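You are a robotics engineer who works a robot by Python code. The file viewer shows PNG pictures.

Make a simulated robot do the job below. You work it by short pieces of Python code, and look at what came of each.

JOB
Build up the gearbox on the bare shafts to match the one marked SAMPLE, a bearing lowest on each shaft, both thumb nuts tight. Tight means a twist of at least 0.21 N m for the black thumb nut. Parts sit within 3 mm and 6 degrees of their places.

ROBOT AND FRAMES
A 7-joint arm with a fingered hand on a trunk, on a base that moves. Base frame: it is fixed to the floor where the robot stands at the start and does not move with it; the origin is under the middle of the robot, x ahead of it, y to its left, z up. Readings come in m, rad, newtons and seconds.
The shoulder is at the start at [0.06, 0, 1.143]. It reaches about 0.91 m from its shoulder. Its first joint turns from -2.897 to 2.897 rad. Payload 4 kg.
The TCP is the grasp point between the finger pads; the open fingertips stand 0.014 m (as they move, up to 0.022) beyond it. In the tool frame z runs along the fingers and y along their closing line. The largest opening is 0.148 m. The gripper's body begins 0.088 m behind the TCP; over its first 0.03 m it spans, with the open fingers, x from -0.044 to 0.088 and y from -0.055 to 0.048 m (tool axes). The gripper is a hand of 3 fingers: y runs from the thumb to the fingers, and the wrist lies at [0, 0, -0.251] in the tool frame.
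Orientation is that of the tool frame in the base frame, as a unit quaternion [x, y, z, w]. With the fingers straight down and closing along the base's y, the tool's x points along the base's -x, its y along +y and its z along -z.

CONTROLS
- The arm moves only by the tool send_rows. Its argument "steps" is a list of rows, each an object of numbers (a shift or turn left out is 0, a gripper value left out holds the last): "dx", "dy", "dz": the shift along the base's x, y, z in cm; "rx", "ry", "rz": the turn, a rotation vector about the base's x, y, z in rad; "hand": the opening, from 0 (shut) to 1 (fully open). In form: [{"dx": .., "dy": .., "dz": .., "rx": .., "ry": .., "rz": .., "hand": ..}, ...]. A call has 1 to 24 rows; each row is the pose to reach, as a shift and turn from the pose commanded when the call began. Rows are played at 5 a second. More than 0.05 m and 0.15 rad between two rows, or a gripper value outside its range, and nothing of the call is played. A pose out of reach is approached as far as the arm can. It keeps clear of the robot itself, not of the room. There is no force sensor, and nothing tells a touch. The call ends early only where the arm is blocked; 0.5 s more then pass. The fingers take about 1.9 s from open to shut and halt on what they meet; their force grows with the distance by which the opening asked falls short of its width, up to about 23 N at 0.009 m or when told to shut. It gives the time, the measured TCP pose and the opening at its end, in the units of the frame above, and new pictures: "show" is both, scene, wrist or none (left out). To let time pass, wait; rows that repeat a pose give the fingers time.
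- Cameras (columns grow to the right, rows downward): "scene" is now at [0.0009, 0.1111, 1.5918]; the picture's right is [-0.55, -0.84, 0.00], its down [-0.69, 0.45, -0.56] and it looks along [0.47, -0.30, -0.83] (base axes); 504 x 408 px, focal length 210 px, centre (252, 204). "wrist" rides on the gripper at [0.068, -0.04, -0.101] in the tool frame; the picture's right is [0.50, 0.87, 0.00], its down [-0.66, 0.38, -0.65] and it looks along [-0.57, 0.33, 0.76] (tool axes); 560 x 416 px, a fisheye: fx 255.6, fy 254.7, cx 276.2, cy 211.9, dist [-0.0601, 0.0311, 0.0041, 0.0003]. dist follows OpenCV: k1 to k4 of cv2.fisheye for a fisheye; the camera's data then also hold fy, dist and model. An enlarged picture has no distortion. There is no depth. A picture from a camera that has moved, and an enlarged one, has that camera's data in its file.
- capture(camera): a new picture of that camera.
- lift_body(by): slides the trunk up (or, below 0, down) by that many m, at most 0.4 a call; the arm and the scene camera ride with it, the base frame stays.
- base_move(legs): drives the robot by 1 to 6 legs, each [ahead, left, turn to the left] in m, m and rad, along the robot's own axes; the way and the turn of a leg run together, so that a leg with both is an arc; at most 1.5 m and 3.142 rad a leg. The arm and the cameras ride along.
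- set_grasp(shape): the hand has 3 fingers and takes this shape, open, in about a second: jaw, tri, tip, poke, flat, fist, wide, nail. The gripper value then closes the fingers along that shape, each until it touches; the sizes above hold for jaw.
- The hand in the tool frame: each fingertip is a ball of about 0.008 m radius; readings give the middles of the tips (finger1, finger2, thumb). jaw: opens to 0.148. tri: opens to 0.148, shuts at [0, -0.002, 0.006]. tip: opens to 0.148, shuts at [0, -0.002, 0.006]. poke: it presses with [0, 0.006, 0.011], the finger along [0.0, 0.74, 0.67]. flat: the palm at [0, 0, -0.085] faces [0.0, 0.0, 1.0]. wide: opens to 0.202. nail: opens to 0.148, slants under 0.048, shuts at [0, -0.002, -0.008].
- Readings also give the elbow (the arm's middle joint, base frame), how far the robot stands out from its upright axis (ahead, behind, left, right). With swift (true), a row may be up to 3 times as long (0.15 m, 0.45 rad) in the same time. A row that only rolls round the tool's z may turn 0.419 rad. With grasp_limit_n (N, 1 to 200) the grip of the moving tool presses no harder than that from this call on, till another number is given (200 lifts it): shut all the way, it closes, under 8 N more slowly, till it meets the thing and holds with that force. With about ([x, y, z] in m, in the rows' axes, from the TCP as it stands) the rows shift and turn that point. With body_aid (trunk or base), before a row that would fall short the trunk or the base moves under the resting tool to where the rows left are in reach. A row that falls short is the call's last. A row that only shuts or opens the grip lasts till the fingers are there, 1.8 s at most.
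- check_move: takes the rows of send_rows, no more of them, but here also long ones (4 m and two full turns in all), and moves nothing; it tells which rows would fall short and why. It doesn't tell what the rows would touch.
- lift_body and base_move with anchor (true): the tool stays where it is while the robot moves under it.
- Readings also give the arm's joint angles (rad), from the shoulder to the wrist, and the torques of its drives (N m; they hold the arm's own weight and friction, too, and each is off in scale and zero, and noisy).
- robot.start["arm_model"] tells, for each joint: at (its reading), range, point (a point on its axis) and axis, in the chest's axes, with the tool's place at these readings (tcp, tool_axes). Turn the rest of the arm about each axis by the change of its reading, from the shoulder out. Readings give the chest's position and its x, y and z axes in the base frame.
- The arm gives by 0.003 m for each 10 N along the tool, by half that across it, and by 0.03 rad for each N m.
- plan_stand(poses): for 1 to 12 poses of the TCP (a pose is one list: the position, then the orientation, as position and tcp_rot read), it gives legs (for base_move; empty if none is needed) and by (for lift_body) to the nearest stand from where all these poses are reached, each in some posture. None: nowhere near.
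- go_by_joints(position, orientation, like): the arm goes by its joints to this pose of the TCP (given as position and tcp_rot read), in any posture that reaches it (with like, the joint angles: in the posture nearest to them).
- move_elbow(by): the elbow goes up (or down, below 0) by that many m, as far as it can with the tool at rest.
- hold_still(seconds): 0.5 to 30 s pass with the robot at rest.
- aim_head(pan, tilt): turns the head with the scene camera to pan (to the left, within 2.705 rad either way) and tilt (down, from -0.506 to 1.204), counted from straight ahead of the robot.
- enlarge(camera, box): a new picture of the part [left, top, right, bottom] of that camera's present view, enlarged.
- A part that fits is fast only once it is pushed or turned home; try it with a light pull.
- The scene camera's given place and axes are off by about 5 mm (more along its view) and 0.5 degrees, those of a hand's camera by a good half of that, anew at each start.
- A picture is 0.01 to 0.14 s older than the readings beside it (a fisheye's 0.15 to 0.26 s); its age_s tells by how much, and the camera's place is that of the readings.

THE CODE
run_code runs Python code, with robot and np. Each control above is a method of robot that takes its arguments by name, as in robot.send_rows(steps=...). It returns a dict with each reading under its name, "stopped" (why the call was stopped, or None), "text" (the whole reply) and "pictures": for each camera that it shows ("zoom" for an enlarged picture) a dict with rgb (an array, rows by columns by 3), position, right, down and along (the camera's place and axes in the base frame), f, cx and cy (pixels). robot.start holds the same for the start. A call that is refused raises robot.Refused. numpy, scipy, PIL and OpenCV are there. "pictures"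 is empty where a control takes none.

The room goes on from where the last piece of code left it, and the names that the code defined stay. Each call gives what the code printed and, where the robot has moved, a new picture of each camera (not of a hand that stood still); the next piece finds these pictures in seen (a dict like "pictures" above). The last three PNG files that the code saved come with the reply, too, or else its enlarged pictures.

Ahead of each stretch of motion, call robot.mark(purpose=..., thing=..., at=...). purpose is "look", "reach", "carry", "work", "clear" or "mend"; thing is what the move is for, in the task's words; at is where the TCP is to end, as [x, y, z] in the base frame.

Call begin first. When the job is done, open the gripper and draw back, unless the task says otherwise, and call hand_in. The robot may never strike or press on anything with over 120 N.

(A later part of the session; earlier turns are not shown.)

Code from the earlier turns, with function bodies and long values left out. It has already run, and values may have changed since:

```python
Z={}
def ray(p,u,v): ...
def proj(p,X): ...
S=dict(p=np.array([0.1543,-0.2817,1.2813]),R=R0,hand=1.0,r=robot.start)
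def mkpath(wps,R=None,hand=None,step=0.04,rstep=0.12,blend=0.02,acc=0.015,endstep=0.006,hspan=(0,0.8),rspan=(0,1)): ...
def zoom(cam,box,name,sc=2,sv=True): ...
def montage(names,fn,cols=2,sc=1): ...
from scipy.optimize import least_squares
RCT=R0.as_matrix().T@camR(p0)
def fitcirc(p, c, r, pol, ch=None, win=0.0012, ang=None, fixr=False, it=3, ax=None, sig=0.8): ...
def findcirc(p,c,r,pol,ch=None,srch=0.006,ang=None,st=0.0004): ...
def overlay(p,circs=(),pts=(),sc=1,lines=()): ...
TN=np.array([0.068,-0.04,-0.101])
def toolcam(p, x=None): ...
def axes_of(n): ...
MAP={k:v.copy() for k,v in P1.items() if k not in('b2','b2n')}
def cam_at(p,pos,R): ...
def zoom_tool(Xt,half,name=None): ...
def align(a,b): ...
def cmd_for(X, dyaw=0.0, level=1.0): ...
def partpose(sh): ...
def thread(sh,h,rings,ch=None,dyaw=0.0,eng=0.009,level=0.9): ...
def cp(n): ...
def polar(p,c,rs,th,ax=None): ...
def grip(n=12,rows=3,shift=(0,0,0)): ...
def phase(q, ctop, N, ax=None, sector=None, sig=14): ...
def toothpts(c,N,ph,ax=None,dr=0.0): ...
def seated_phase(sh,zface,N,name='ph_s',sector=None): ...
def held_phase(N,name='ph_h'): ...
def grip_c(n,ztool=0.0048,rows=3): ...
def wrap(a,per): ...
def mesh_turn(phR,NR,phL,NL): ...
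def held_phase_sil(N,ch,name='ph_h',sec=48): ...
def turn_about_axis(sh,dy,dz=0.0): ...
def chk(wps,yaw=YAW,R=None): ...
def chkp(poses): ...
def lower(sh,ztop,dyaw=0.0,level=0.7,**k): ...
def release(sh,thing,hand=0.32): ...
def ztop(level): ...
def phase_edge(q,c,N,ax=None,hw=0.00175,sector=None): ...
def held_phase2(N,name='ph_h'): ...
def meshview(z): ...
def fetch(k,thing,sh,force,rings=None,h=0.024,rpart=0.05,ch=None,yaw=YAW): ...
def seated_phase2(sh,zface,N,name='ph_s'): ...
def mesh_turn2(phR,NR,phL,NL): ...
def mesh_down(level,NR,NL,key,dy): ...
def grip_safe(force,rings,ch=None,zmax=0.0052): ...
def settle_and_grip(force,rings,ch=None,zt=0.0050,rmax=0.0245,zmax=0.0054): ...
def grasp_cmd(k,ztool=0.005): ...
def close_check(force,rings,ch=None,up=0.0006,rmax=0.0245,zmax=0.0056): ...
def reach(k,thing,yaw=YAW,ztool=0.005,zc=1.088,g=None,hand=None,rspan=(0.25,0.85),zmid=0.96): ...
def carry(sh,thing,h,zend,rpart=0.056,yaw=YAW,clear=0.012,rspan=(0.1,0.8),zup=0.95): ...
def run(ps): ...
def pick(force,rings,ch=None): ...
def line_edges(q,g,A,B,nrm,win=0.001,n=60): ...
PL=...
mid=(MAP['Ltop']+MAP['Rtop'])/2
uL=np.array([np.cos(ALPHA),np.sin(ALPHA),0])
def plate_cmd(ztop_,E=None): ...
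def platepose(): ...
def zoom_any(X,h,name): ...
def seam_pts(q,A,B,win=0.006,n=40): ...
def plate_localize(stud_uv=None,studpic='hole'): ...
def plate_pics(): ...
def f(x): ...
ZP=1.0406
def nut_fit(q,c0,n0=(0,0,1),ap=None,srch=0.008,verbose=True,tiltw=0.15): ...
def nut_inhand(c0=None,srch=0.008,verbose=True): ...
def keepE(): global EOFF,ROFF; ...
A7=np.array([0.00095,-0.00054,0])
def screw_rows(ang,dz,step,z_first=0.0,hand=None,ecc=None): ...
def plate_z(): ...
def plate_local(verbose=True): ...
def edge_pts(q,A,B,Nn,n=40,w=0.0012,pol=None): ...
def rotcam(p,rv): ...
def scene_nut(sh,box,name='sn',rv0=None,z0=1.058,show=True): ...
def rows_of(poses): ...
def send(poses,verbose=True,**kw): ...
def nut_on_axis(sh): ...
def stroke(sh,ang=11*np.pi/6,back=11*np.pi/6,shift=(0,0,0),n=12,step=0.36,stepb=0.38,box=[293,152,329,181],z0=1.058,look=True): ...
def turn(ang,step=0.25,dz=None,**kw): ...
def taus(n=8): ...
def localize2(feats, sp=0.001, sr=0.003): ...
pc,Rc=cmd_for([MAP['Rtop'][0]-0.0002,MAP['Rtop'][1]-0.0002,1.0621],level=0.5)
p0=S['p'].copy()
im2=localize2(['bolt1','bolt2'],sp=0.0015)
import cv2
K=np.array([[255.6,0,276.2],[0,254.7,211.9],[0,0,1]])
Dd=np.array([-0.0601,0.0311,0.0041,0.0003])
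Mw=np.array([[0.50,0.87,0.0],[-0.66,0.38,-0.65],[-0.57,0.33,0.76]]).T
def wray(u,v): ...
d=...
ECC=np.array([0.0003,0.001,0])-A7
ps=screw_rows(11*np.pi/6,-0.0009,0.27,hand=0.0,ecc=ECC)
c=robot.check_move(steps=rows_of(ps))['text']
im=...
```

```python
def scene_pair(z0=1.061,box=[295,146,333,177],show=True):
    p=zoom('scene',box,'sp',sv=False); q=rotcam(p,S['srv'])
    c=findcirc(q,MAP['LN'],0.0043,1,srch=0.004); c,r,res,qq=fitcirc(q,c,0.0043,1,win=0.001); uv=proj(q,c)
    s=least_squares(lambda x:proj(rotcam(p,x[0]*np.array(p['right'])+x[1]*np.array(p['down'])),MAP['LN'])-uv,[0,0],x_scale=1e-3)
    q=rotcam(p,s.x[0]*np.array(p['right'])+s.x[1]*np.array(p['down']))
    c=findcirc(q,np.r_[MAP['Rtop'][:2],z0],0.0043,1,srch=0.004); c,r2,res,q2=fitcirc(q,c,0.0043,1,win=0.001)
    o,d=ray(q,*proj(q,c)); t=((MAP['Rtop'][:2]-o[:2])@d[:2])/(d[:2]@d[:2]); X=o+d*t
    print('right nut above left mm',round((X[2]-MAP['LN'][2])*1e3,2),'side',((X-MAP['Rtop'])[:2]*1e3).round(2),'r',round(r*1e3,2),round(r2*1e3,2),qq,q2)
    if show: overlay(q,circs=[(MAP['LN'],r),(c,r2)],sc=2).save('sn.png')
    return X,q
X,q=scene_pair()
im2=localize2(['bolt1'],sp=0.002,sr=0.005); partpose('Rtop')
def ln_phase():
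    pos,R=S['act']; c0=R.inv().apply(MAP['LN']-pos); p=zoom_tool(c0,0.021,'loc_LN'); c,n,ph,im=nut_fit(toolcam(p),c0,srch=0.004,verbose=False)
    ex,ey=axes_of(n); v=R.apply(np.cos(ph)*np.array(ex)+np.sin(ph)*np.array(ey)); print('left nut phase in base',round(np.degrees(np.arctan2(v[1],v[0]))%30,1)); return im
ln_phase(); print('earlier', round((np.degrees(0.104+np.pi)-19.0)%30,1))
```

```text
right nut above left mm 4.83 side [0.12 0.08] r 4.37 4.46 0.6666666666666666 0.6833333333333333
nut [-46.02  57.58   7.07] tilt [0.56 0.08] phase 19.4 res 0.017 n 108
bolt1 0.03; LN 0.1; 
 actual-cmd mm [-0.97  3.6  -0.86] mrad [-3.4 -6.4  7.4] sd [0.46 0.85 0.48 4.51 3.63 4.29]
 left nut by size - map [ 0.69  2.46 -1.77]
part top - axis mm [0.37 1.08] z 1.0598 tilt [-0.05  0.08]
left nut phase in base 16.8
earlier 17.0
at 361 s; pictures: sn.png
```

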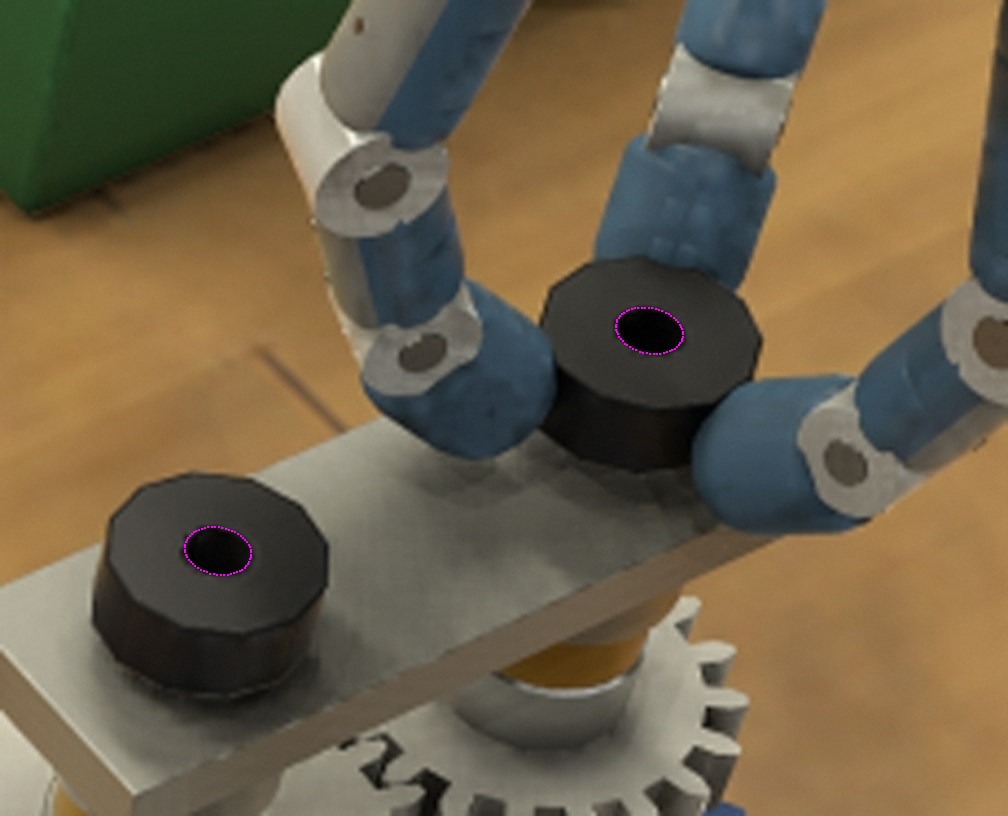

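```python
def stroke2(ang=11*np.pi/6,back=11*np.pi/6,shift=(0,0,0),n=12,step=0.36,stepb=0.38,z0=1.06,op=0.285,bump=0.002,scene=True):
    robot.mark(purpose='work',thing='second thumb nut',at=[*MAP['Rtop'][:2],float(S['p'][2]-0.001)])
    ps=screw_rows(-back,0.0,stepb,hand=op,ecc=ECC); m=len(ps)
    ps=[(p+np.array(shift)*min(1,(i+1)/(m*0.7))+[0,0,bump*min(1,(i+1)/2,(m-1-i)/3)],R,h) for i,(p,R,h) in enumerate(ps)]
    ps=[(S['p'],S['R'],op)]+ps+[(ps[-1][0],ps[-1][1],0.0)]
    send(ps,grasp_limit_n=n)
    send(screw_rows(ang,-ang*0.00125/(2*np.pi),step,hand=0.0,ecc=ECC))
    im=nut_inhand(np.array([0,0.001,0.0025]),srch=0.004); im.save('nut1.png')
    if scene: scene_pair(z0)
    print(S['p'])
stroke2(shift=(0.0003,0.0004,0.0006),z0=1.0603)
```

```text
t 367.3 pos [0.4057, -0.44, 1.0642] err mm [-1.2  1.6  1.2] rot err mrad [-3.3 -1.9  2. ] w 0.0255 stop None
  tips [[0.0173, 0.0097, 0.0063], [-0.0188, 0.0096, 0.0056], [-0.0002, -0.0195, 0.0059]] q [0.508, 0.501, -0.613, 1.621, 0.321, 1.119, -2.878] tau [0.83, -13.84, -2.16, -7.66, -0.18, -0.24, 0.03] chest [0.0703, -0.0502, 1.1421]
t 371.3 pos [0.406, -0.4412, 1.0626] err mm [-1.8  0.5  0.8] rot err mrad [-2.9 -0.2  0.3] w 0.0252 stop None
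  tips [[0.0176, 0.0101, 0.0065], [-0.017, 0.0103, 0.0058], [-0.0002, -0.0195, 0.0059]] q [0.11, 1.173, -1.665, 1.614, 1.171, 1.646, 2.33] tau [0.15, -16.18, -6.95, -4.52, 0.47, -0.17, 0.11] chest [0.0702, -0.0502, 1.142]
nut [0.38 0.41 3.11] tilt [0.36 0.02] phase 27.1 res 0.014 n 87
right nut above left mm 3.73 side [0.01 0.01] r 4.39 4.37 0.6916666666666667 0.7
[ 0.40780945 -0.44166322  1.0618377 ]
at 371 s; pictures: scene, wrist, nut1.png, sn.png
```

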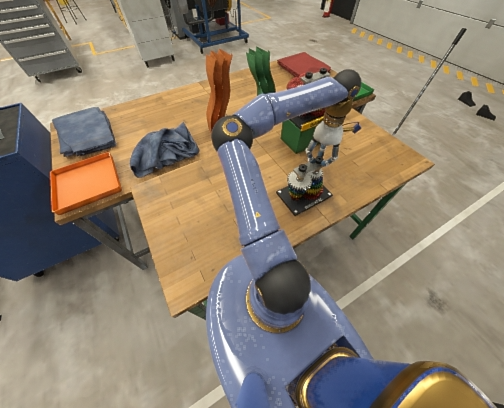

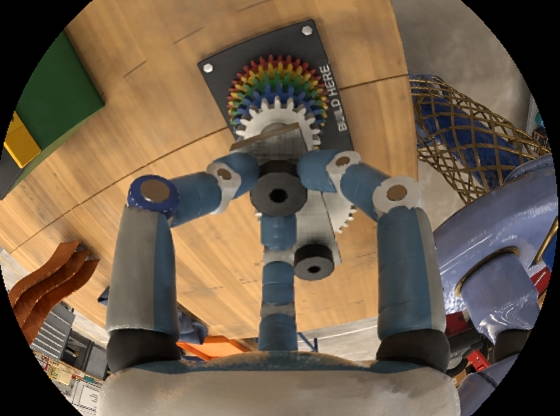

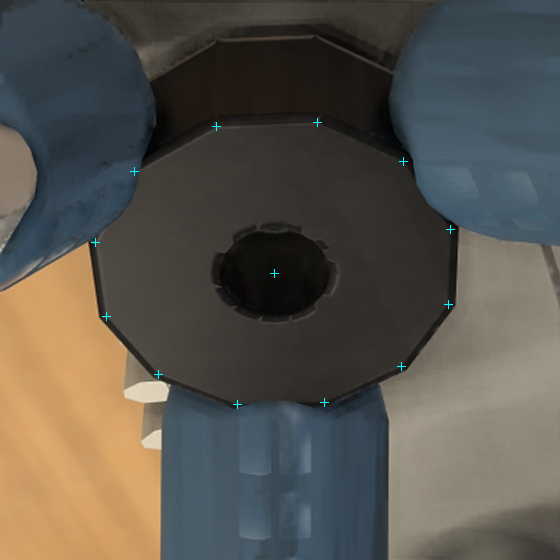

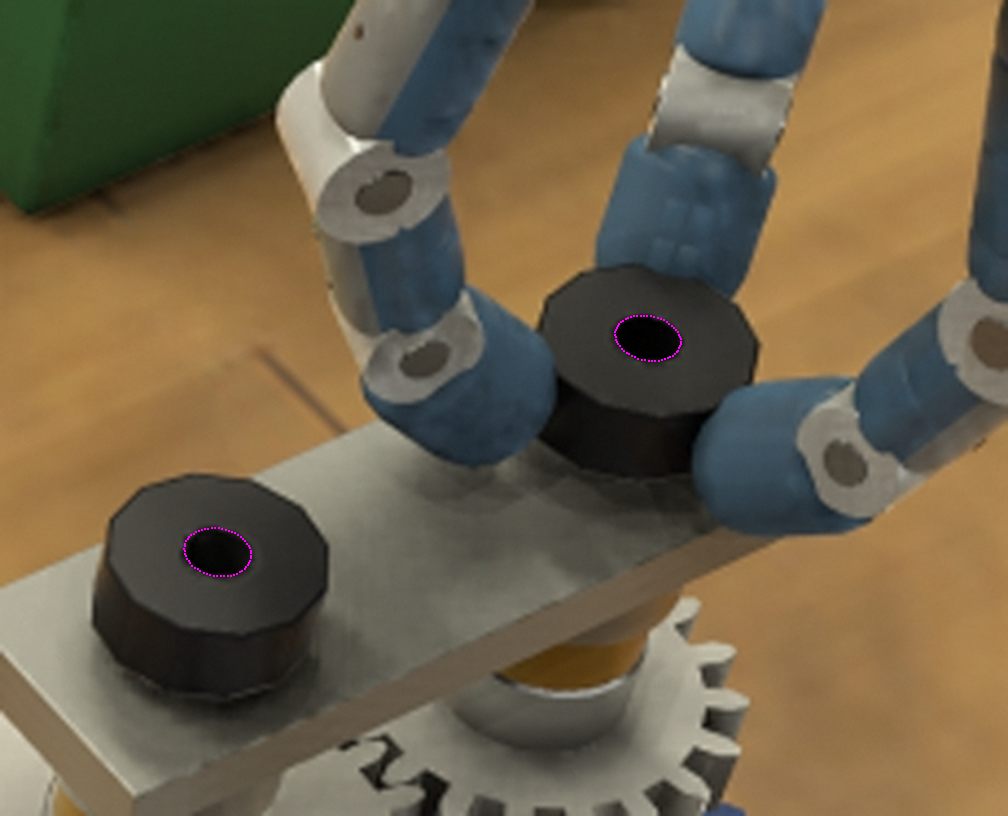

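```python
stroke2(back=11*np.pi/6+0.03,shift=(-0.0003,0.0001,-0.0003),z0=1.0592)
print([l for l in S['r']['text'].split('\n') if 'allow' in l])
if S['r']['joint torques'][-1]<0.16:
    stroke2(back=11*np.pi/6+0.02,shift=(0,0,0),z0=1.058)
    print([l for l in S['r']['text'].split('\n') if 'allow' in l])
```

```text
t 377.5 pos [0.4043, -0.4401, 1.0616] err mm [-2.4  1.4  0.1] rot err mrad [-3.5  0.   0.1] w 0.0267 stop None
  tips [[0.0164, 0.0096, 0.005], [-0.0179, 0.0102, 0.0063], [-0.0002, -0.0195, 0.0059]] q [0.496, 0.508, -0.634, 1.621, 0.335, 1.121, -2.918] tau [1.07, -14.15, -2.59, -7.81, -0.22, -0.37, 0.06] chest [0.0703, -0.0501, 1.142]
t 381.4 pos [0.407, -0.4404, 1.0612] err mm [-0.6  1.2  0.8] rot err mrad [-2.9 -0.4  1.9] w 0.0265 stop None
  tips [[0.0164, 0.0096, 0.005], [-0.0179, 0.0102, 0.0063], [-0.0002, -0.0195, 0.0059]] q [0.11, 1.173, -1.66, 1.616, 1.171, 1.641, 2.299] tau [-0.26, -15.46, -6.31, -4.17, 0.19, -0.01, 0.05] chest [0.0701, -0.0502, 1.1422]
nut [-0.01  0.37  2.65] tilt [ 0.34 -0.11] phase 29.0 res 0.015 n 87
right nut above left mm 2.71 side [0.1  0.07] r 4.39 4.41 0.725 0.65
[ 0.40755816 -0.44155134  1.06039187]
["joints allow a turn about the tool's z of: [0.698, -5.934]"]
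t 387.3 pos [0.4047, -0.4407, 1.0596] err mm [-2.   0.9 -0.8] rot err mrad [-1.4 -1.9  4.2] w 0.0237 stop None
  tips [[0.0179, 0.0099, 0.0061], [-0.0178, 0.011, 0.0051], [-0.0004, -0.0199, 0.0061]] q [0.515, 0.503, -0.607, 1.623, 0.323, 1.114, -2.932] tau [0.39, -13.1, -1.7, -7.11, -0.01, 0.03, 0.05] chest [0.0703, -0.0503, 1.1416]
t 391.2 pos [0.4064, -0.4423, 1.0584] err mm [-1.2 -0.8 -0.8] rot err mrad [-7.9 -4.3  1.6] w 0.0214 stop None
  tips [[0.0179, 0.0099, 0.0061], [-0.0172, 0.0105, 0.0065], [0.0003, -0.0193, 0.0074]] q [0.108, 1.159, -1.644, 1.62, 1.161, 1.623, 2.281] tau [-0.16, -15.38, -5.95, -3.84, 0.07, 0.15, 0.05] chest [0.0702, -0.0503, 1.1423]
nut [0.33 0.6  2.83] tilt [0.49 0.15] phase 28.4 res 0.012 n 93
right nut above left mm 1.46 side [-0.01 -0.01] r 4.42 4.33 0.65 0.7083333333333334
[ 0.40759043 -0.44154261  1.05924603]
["joints allow a turn about the tool's z of: [0.698, -5.934]"]
at 391 s; pictures: scene, wrist, nut1.png, sn.png
```

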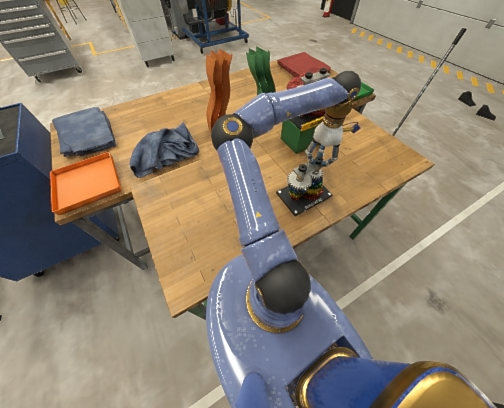

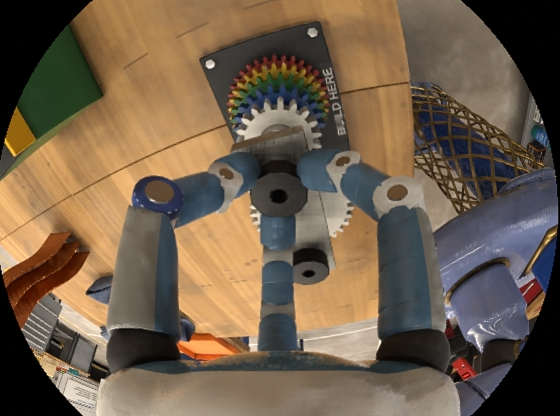

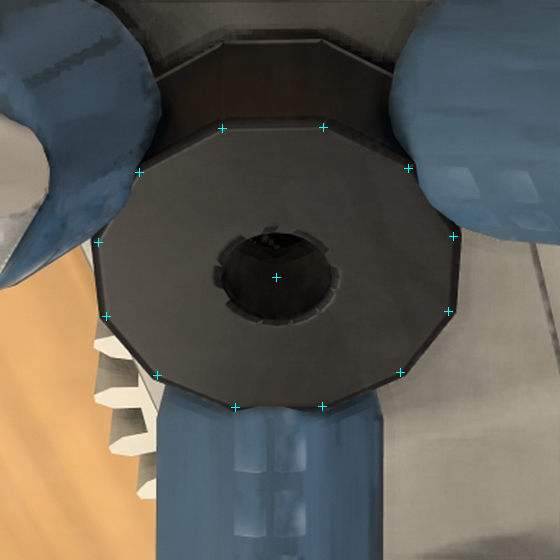

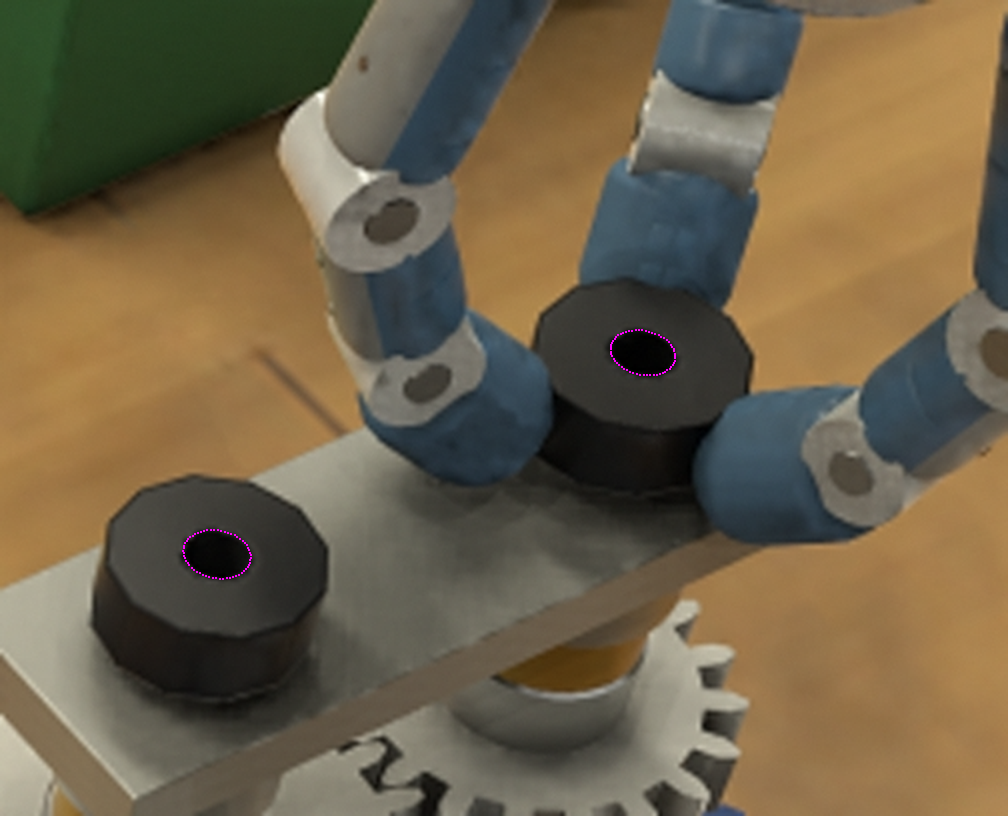

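```python
stroke2(back=11*np.pi/6+0.01,ang=3.9,shift=(-0.0003,0,0.0003),n=18,step=0.33,z0=1.0572,scene=True)
print([l for l in S['r']['text'].split('\n') if 'allow' in l])
```

```text
t 397.5 pos [0.4051, -0.4419, 1.0594] err mm [-1.3 -0.3 -0.1] rot err mrad [-3.4 -2.1  2.2] w 0.0233 stop None
  tips [[0.0166, 0.0098, 0.0058], [-0.0166, 0.011, 0.0061], [-0.0001, -0.0187, 0.0059]] q [0.517, 0.506, -0.604, 1.621, 0.319, 1.112, -2.936] tau [0.33, -14.24, -1.96, -6.73, -0.13, 0.19, 0.06] chest [0.0704, -0.0504, 1.1419]
t 400.6 pos [0.4075, -0.439, 1.059] err mm [-0.7  0.   0.2] rot err mrad [ 4.7 -1.2 -0.2] w 0.0226 stop None
  tips [[0.0171, 0.0106, 0.0053], [-0.0166, 0.011, 0.0061], [-0.0002, -0.0186, 0.0064]] q [0.113, 0.925, -1.403, 1.616, 0.916, 1.412, 0.552] tau [0.0, -15.01, -5.3, -5.53, 0.03, 0.24, 0.04] chest [0.0703, -0.0504, 1.1417]
nut [0.29 1.4  2.95] tilt [ 0.72 -0.17] phase 28.4 res 0.013 n 64
right nut above left mm 0.6 side [-0.16 -0.1 ] r 4.39 4.35 0.5583333333333333 0.7416666666666667
[ 0.40824241 -0.43902735  1.05877015]
["joints allow a turn about the tool's z of: [2.618, -4.014]"]
at 401 s; pictures: scene, wrist, nut1.png, sn.png
```

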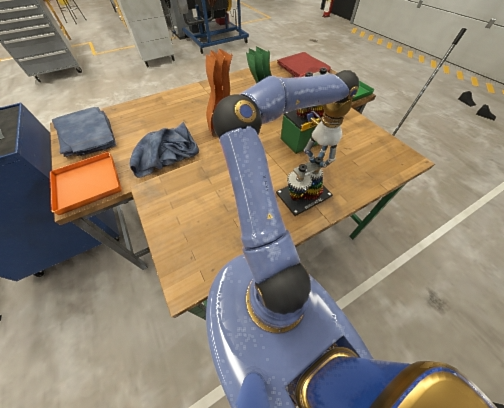

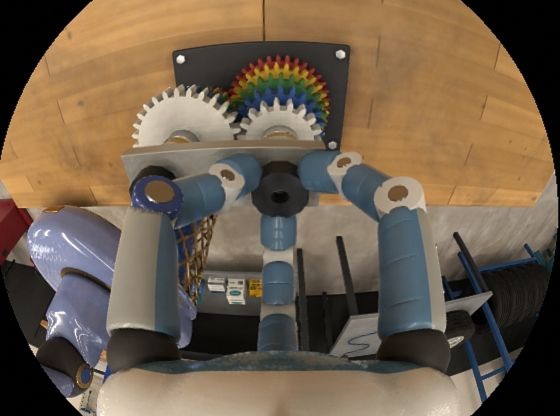

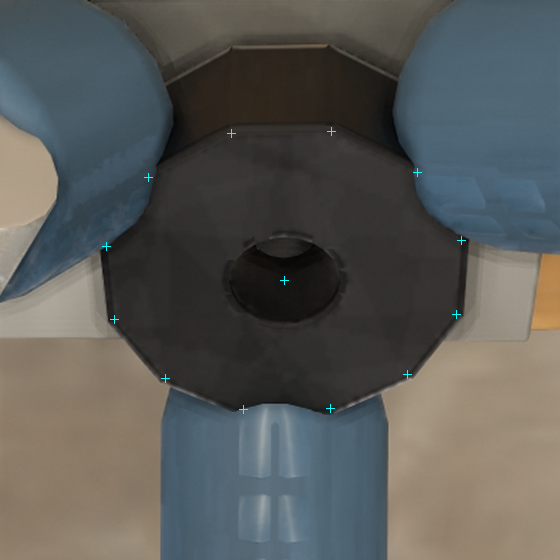

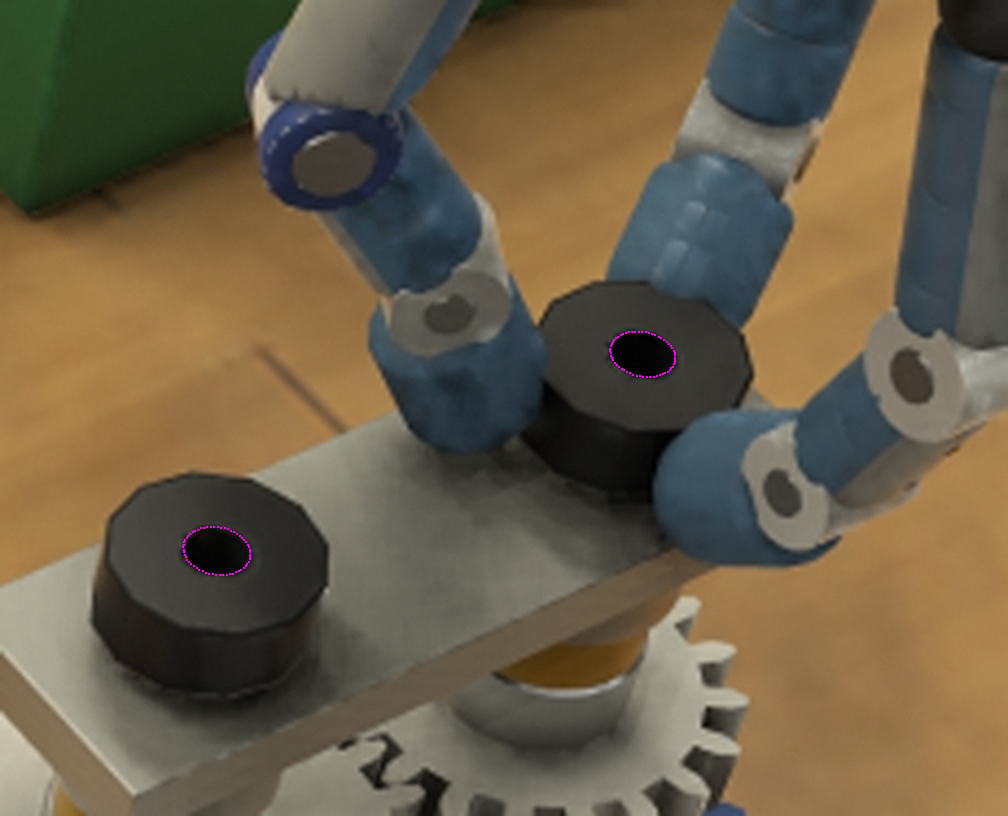

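```python
im=turn(0.9,step=0.22,dz=0.0); print([l for l in S['r']['text'].split('\n') if 'allow' in l])
```

```text
t 402.2 pos [0.4083, -0.4402, 1.0588] err mm [-0.1  0.3  0. ] rot err mrad [ 5.1 -5.1 -1.7] w 0.0224 stop None
  tips [[0.0171, 0.0106, 0.0053], [-0.0183, 0.0099, 0.0051], [-0.0002, -0.0186, 0.0064]] q [0.11, 1.042, -1.525, 1.607, 1.042, 1.525, 1.381] tau [-0.07, -14.99, -6.16, -5.14, 0.18, 0.06, 0.03] chest [0.0702, -0.0504, 1.1413]
nut [0.45 0.87 2.99] tilt [ 1.2  -0.09] phase 28.6 res 0.01 n 75
["joints allow a turn about the tool's z of: [1.745, -4.887]"]
at 402 s; pictures: scene, wrist, nut1.png
```

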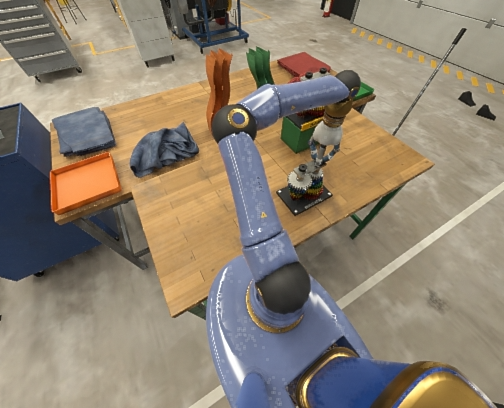

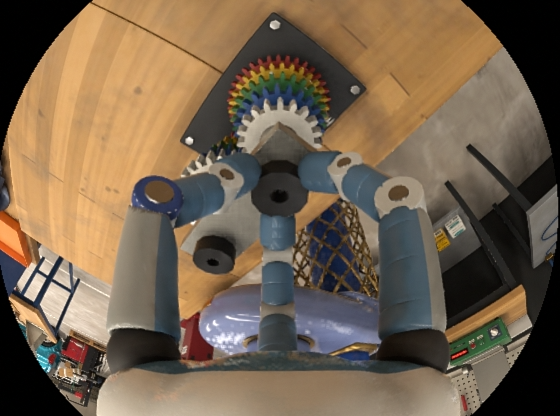

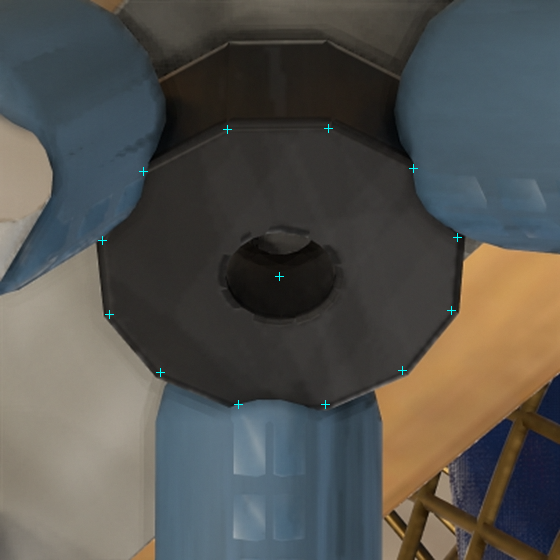

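```python
im=turn(0.8,step=0.2,dz=0.0,grasp_limit_n=30); print([l for l in S['r']['text'].split('\n') if 'allow' in l]); X,q=scene_pair(1.057,show=False)
```

```text
t 403.8 pos [0.4079, -0.4404, 1.0584] err mm [ 0.3  1.  -0.4] rot err mrad [-3.2 -5.9 10.7] w 0.0227 stop None
  tips [[0.0179, 0.009, 0.0056], [-0.0161, 0.0112, 0.0061], [-0.0002, -0.0186, 0.0064]] q [0.105, 1.14, -1.625, 1.623, 1.145, 1.604, 2.115] tau [0.59, -15.47, -7.37, -3.38, -0.59, -0.05, 0.13] chest [0.069, -0.0491, 1.1425]
nut [0.72 0.86 3.1 ] tilt [ 0.39 -0.08] phase 24.4 res 0.008 n 85
["joints allow a turn about the tool's z of: [0.873, -5.76]"]
right nut above left mm 0.54 side [-0. -0.] r 4.41 4.29 0.6083333333333333 0.7333333333333333
at 404 s; pictures: scene, wrist, nut1.png
```

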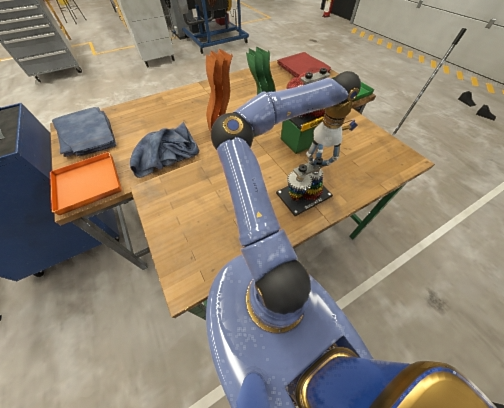

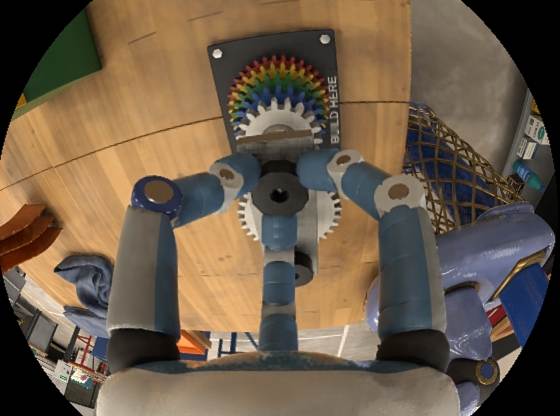

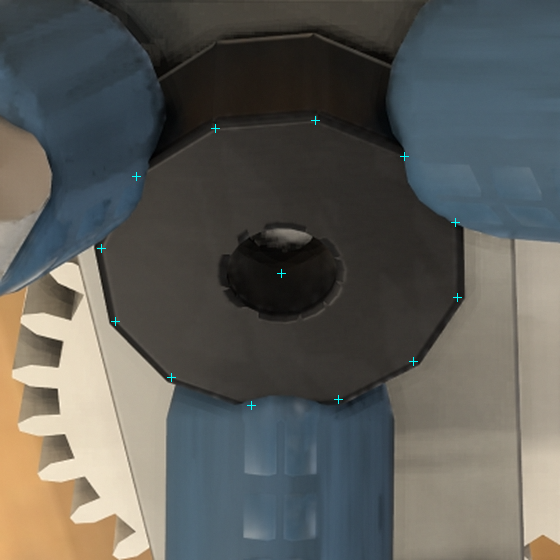

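```python
im=turn(0.45,step=0.1,dz=0.0); print([l for l in S['r']['text'].split('\n') if 'allow' in l]); X,q=scene_pair(1.057)
```

```text
t 405.3 pos [0.4079, -0.4407, 1.0583] err mm [ 1.1  0.9 -0.5] rot err mrad [-3.3 -5.3 15.7] w 0.0232 stop None
  tips [[0.0178, 0.0079, 0.0052], [-0.0164, 0.0107, 0.005], [-0.0002, -0.0186, 0.0064]] q [0.11, 1.183, -1.667, 1.623, 1.187, 1.646, 2.539] tau [2.16, -15.31, -7.85, -2.68, -0.76, -0.29, 0.34] chest [0.07, -0.0492, 1.1419]
nut [1.01 0.84 2.87] tilt [0.75 0.06] phase 20.0 res 0.021 n 83
["joints allow a turn about the tool's z of: [0.524, -6.283]"]
right nut above left mm 0.45 side [0.02 0.01] r 4.39 4.36 0.7833333333333333 0.725
at 405 s; pictures: scene, wrist, nut1.png, sn.png
```

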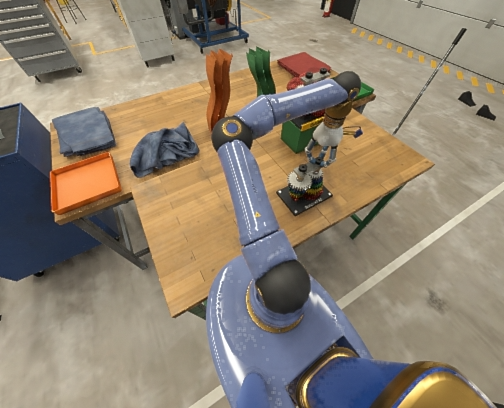

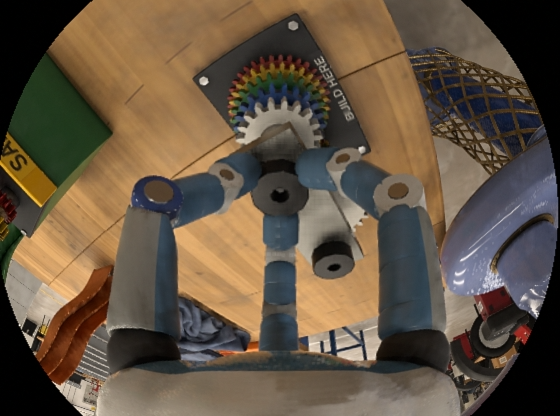

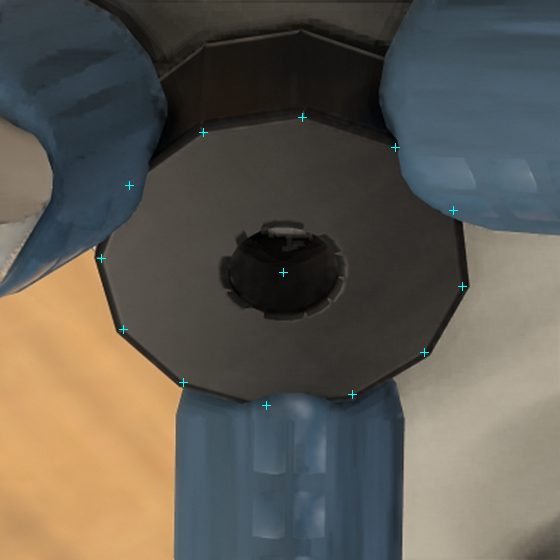

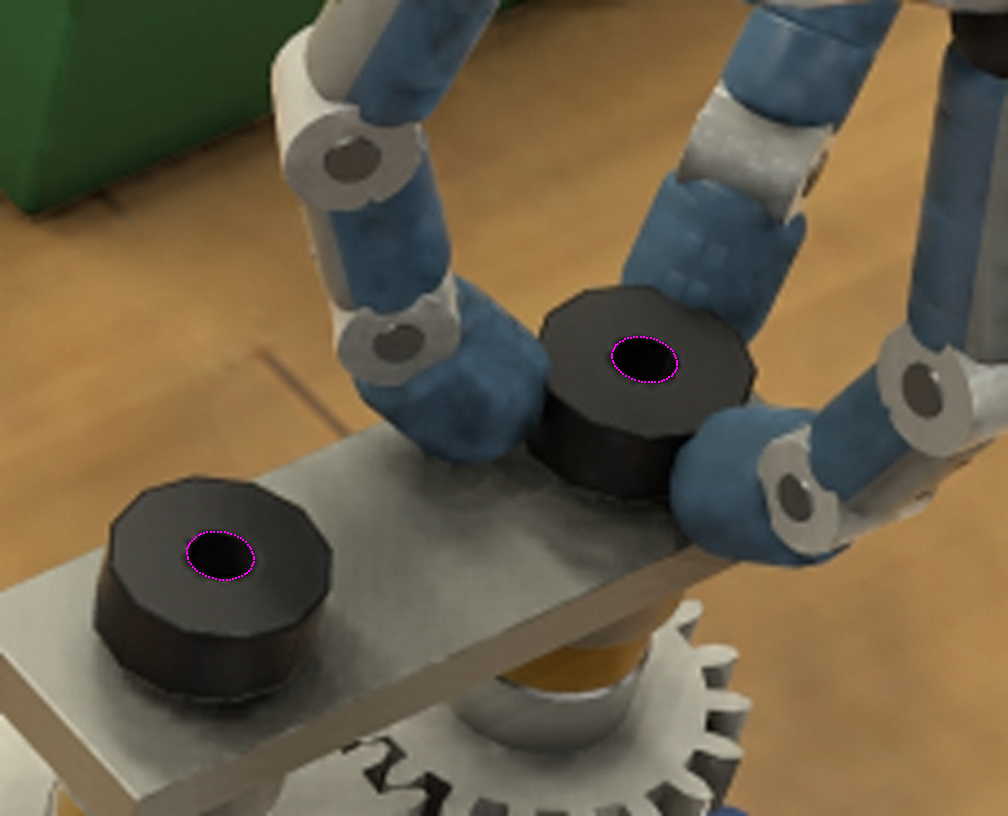

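```python
im=turn(0.16,step=0.06,dz=0.0); X,q=scene_pair(1.057,show=False)
im2=localize2(['bolt1'],sp=0.002,sr=0.008); ln_phase()
```

```text
t 406.5 pos [0.4068, -0.4418, 1.0591] err mm [ 0.2 -0.2  0.3] rot err mrad [-5.3 -4.7  9.3] w 0.023 stop None
  tips [[0.0178, 0.0079, 0.0052], [-0.0169, 0.0109, 0.0057], [-0.0002, -0.0186, 0.0064]] q [0.11, 1.192, -1.677, 1.627, 1.197, 1.651, 2.697] tau [1.95, -14.52, -7.85, -2.48, -0.86, -0.34, 0.49] chest [0.0699, -0.0491, 1.1419]
nut [1.04 0.89 2.81] tilt [ 0.9  -0.04] phase 18.7 res 0.023 n 83
right nut above left mm 0.51 side [-0.03 -0.02] r 4.4 4.35 0.6916666666666667 0.6166666666666667
nut [-21.32  70.52   3.09] tilt [0.77 0.23] phase 27.2 res 0.014 n 108
bolt1 0.03; LN 0.07; 
 actual-cmd mm [-0.09  2.4  -0.32] mrad [ -8.5 -13.3  13.6] sd [0.79 1.13 0.59 6.69 6.37 7.54]
 left nut by size - map [ 0.86  1.66 -1.31]
left nut phase in base 17.1
at 407 s; pictures: scene, wrist, nut1.png
```

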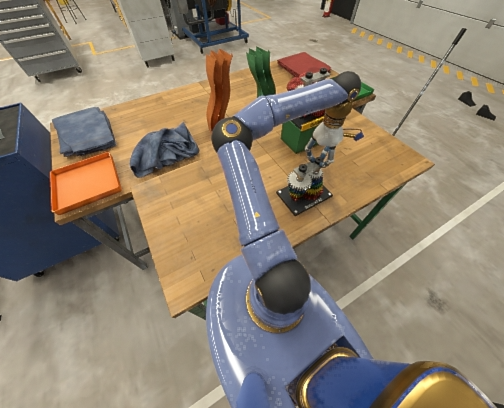

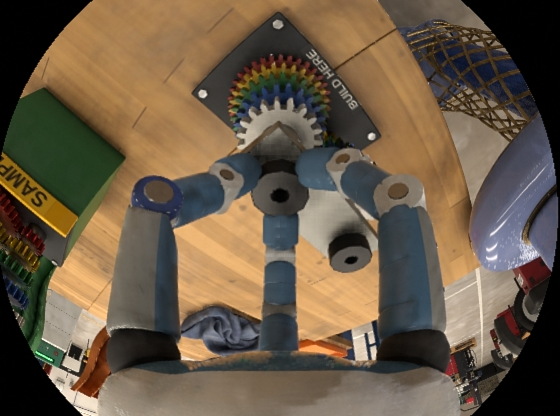

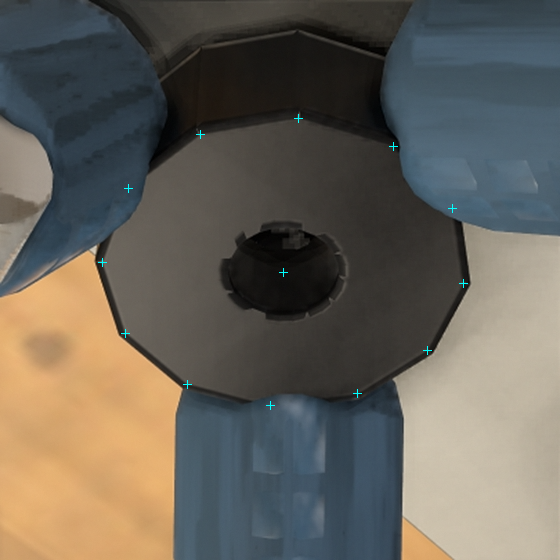

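```python
p0=S['p'].copy(); g=np.array([0.365,-0.45,1.20])
ps=mkpath([[p0[0],p0[1],1.115],g],blend=0.015,step=0.04,acc=0.012,endstep=0.004)
ps=[(p0,S['R'],0.30)]+[(p,R,0.30 if p[2]<1.095 else 1.0) for p,R,h in ps]+[(g+[0,0,0.0004],S['R'],1.0)]
c=robot.check_move(steps=rows_of(ps))['text']; print(len(ps),c)
if 'every row' in c:
    robot.mark(purpose='clear',thing='second thumb nut',at=g.tolist())
    send(ps)
    zoom('scene',[272,148,344,218],'fin_build'); zoom('scene',[278,62,342,126],'fin_sample')
```

```text
9 every row is in reach
fingertips at the last pose, as now bent (base frame): [[0.345, -0.446, 1.196], [0.377, -0.435, 1.195], [0.368, -0.467, 1.195]]
t 409.6 pos [0.3636, -0.4489, 1.2] err mm [-1.4  1.1 -0.4] rot err mrad [-5.3 -4.7  1.4] w 0.1472 stop None
  tips [[0.0714, 0.0409, 0.0058], [-0.0708, 0.0404, 0.0057], [0.0007, -0.0828, 0.0054]] q [0.218, 0.948, -1.77, 1.375, 0.984, 1.847, 2.74] tau [0.2, -13.73, -5.49, -4.66, -0.03, -0.06, 0.09] chest [0.0695, -0.0506, 1.1411]
at 410 s; pictures: scene, wrist, fin_build.png, fin_sample.png
```

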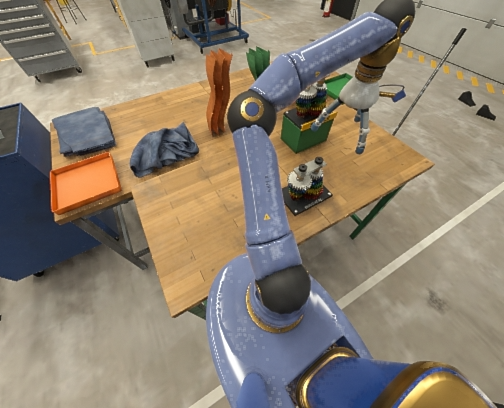

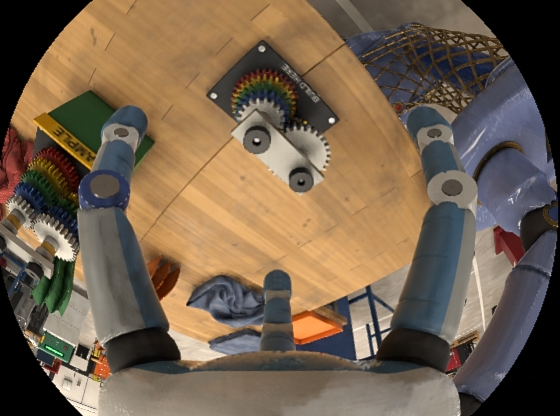

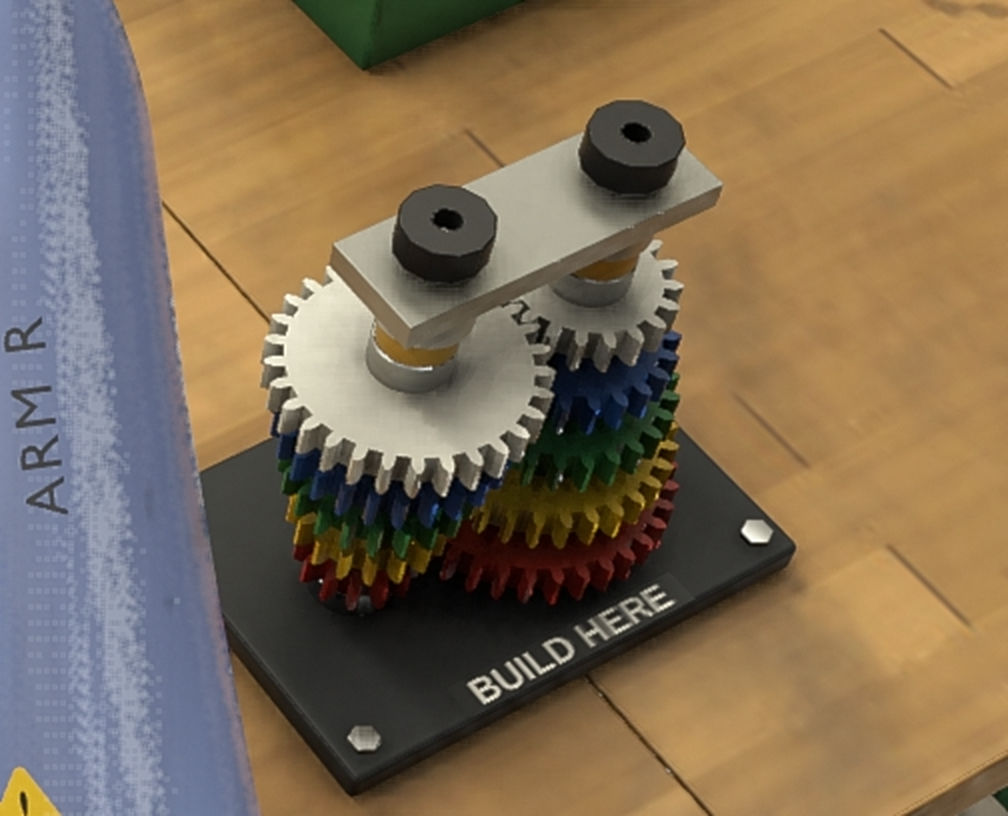

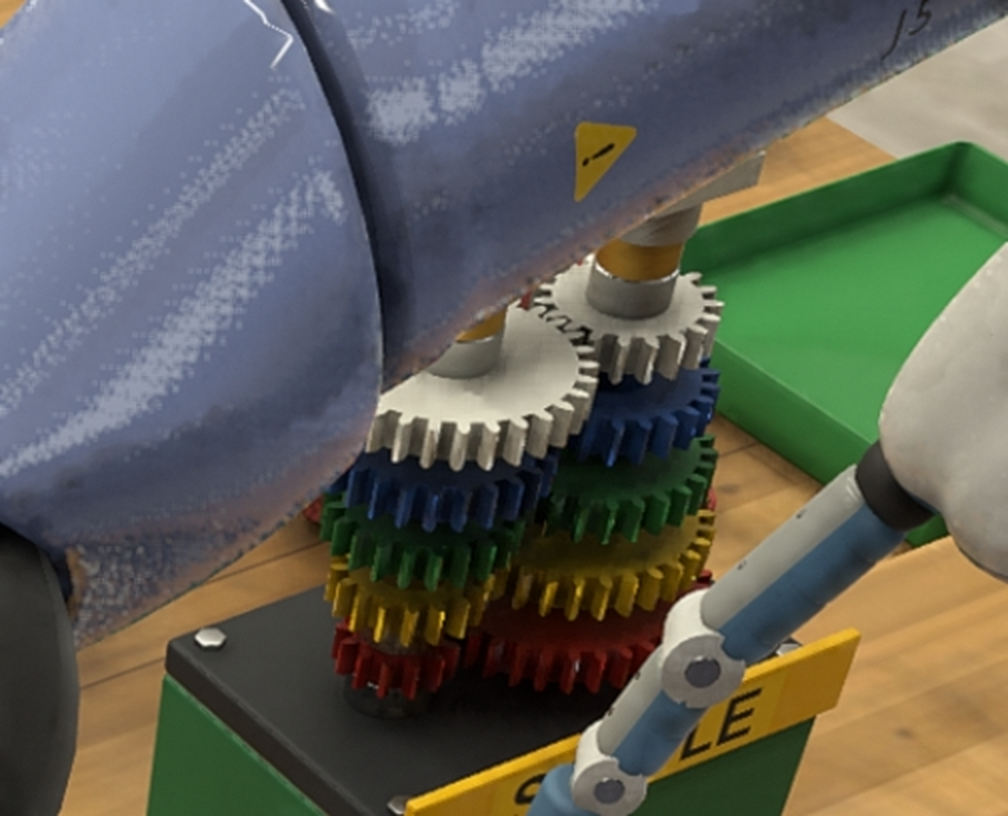

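```python
ph_before=S['nph']; Rb=S['act'][1]; ex,ey=axes_of(S['n']); v=Rb.apply(np.cos(ph_before)*np.array(ex)+np.sin(ph_before)*np.array(ey)); print('right nut phase while held',round(np.degrees(np.arctan2(v[1],v[0]))%30,1))
im=localize2(['bolt1','bolt2'],sp=0.002,sr=0.006); ln_phase()
pos,R=S['act']; XR=np.r_[MAP['Rtop'][:2],1.0566]; c0=R.inv().apply(XR-pos); p=zoom_tool(c0,0.021,'rn'); c,n,ph,im2=nut_fit(toolcam(p),c0,srch=0.004)
ex,ey=axes_of(n); v=R.apply(np.cos(ph)*np.array(ex)+np.sin(ph)*np.array(ey)); print('right nut phase now',round(np.degrees(np.arctan2(v[1],v[0]))%30,1),'pos-map',((pos+R.apply(c)-XR)*1e3).round(1))
pp=zoom_tool(R.inv().apply(np.r_[mid[:2],ZP]-pos),0.075,'pe')
overlay(cam_at(pp,pos,R),pts=[np.r_[mid[:2],ZP]+uL*a*PL+np.array([-uL[1],uL[0],0])*b*0.02 for a in(1,-1) for b in(1,-1)]+[XR,MAP['LN']],sc=2).save('fin_top.png')
```

```text
right nut phase while held 25.5
nut [-62.23  69.12 146.22] tilt [0.91 0.  ] phase 26.0 res 0.022 n 99
bolt1 0.06; bolt2 0.12; LN 0.1; 
 actual-cmd mm [-0.68  2.81 -0.86] mrad [-7.2 -5.  -0.4] sd [0.83 0.85 0.69 2.5  2.58 2.11]
 left nut by size - map [ 1.31  1.56 -2.88]
left nut phase in base 17.4
nut [-42.21  -0.56 147.27] tilt [ 0.44 -0.2 ] phase 17.7 res 0.014 n 108
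right nut phase now 25.6 pos-map [ 1.9  1.1 -3.9]
at 410 s; pictures: fin_top.png
```

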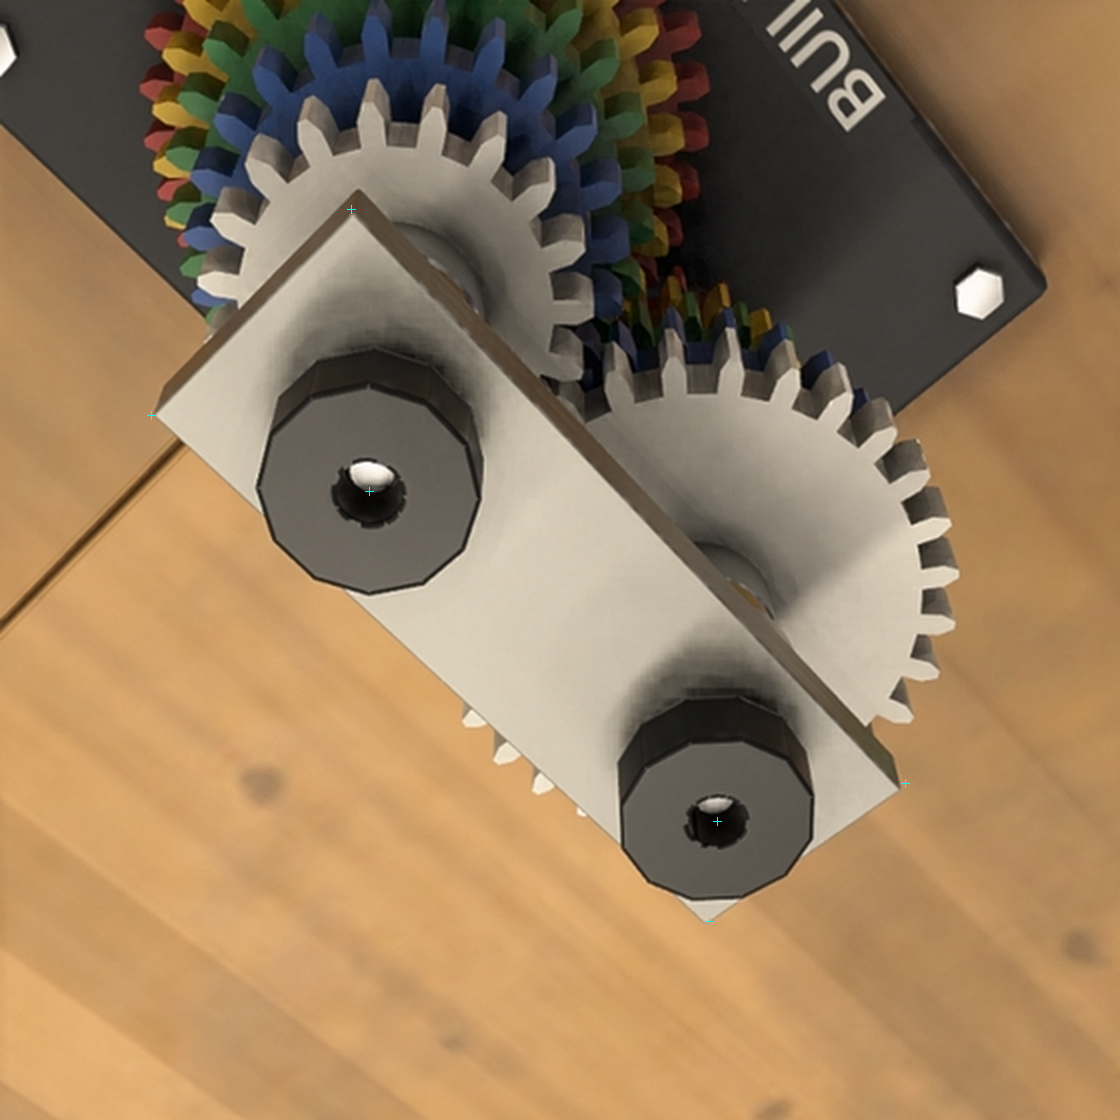

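Request:
hand_in()

```text
Handed in.
```

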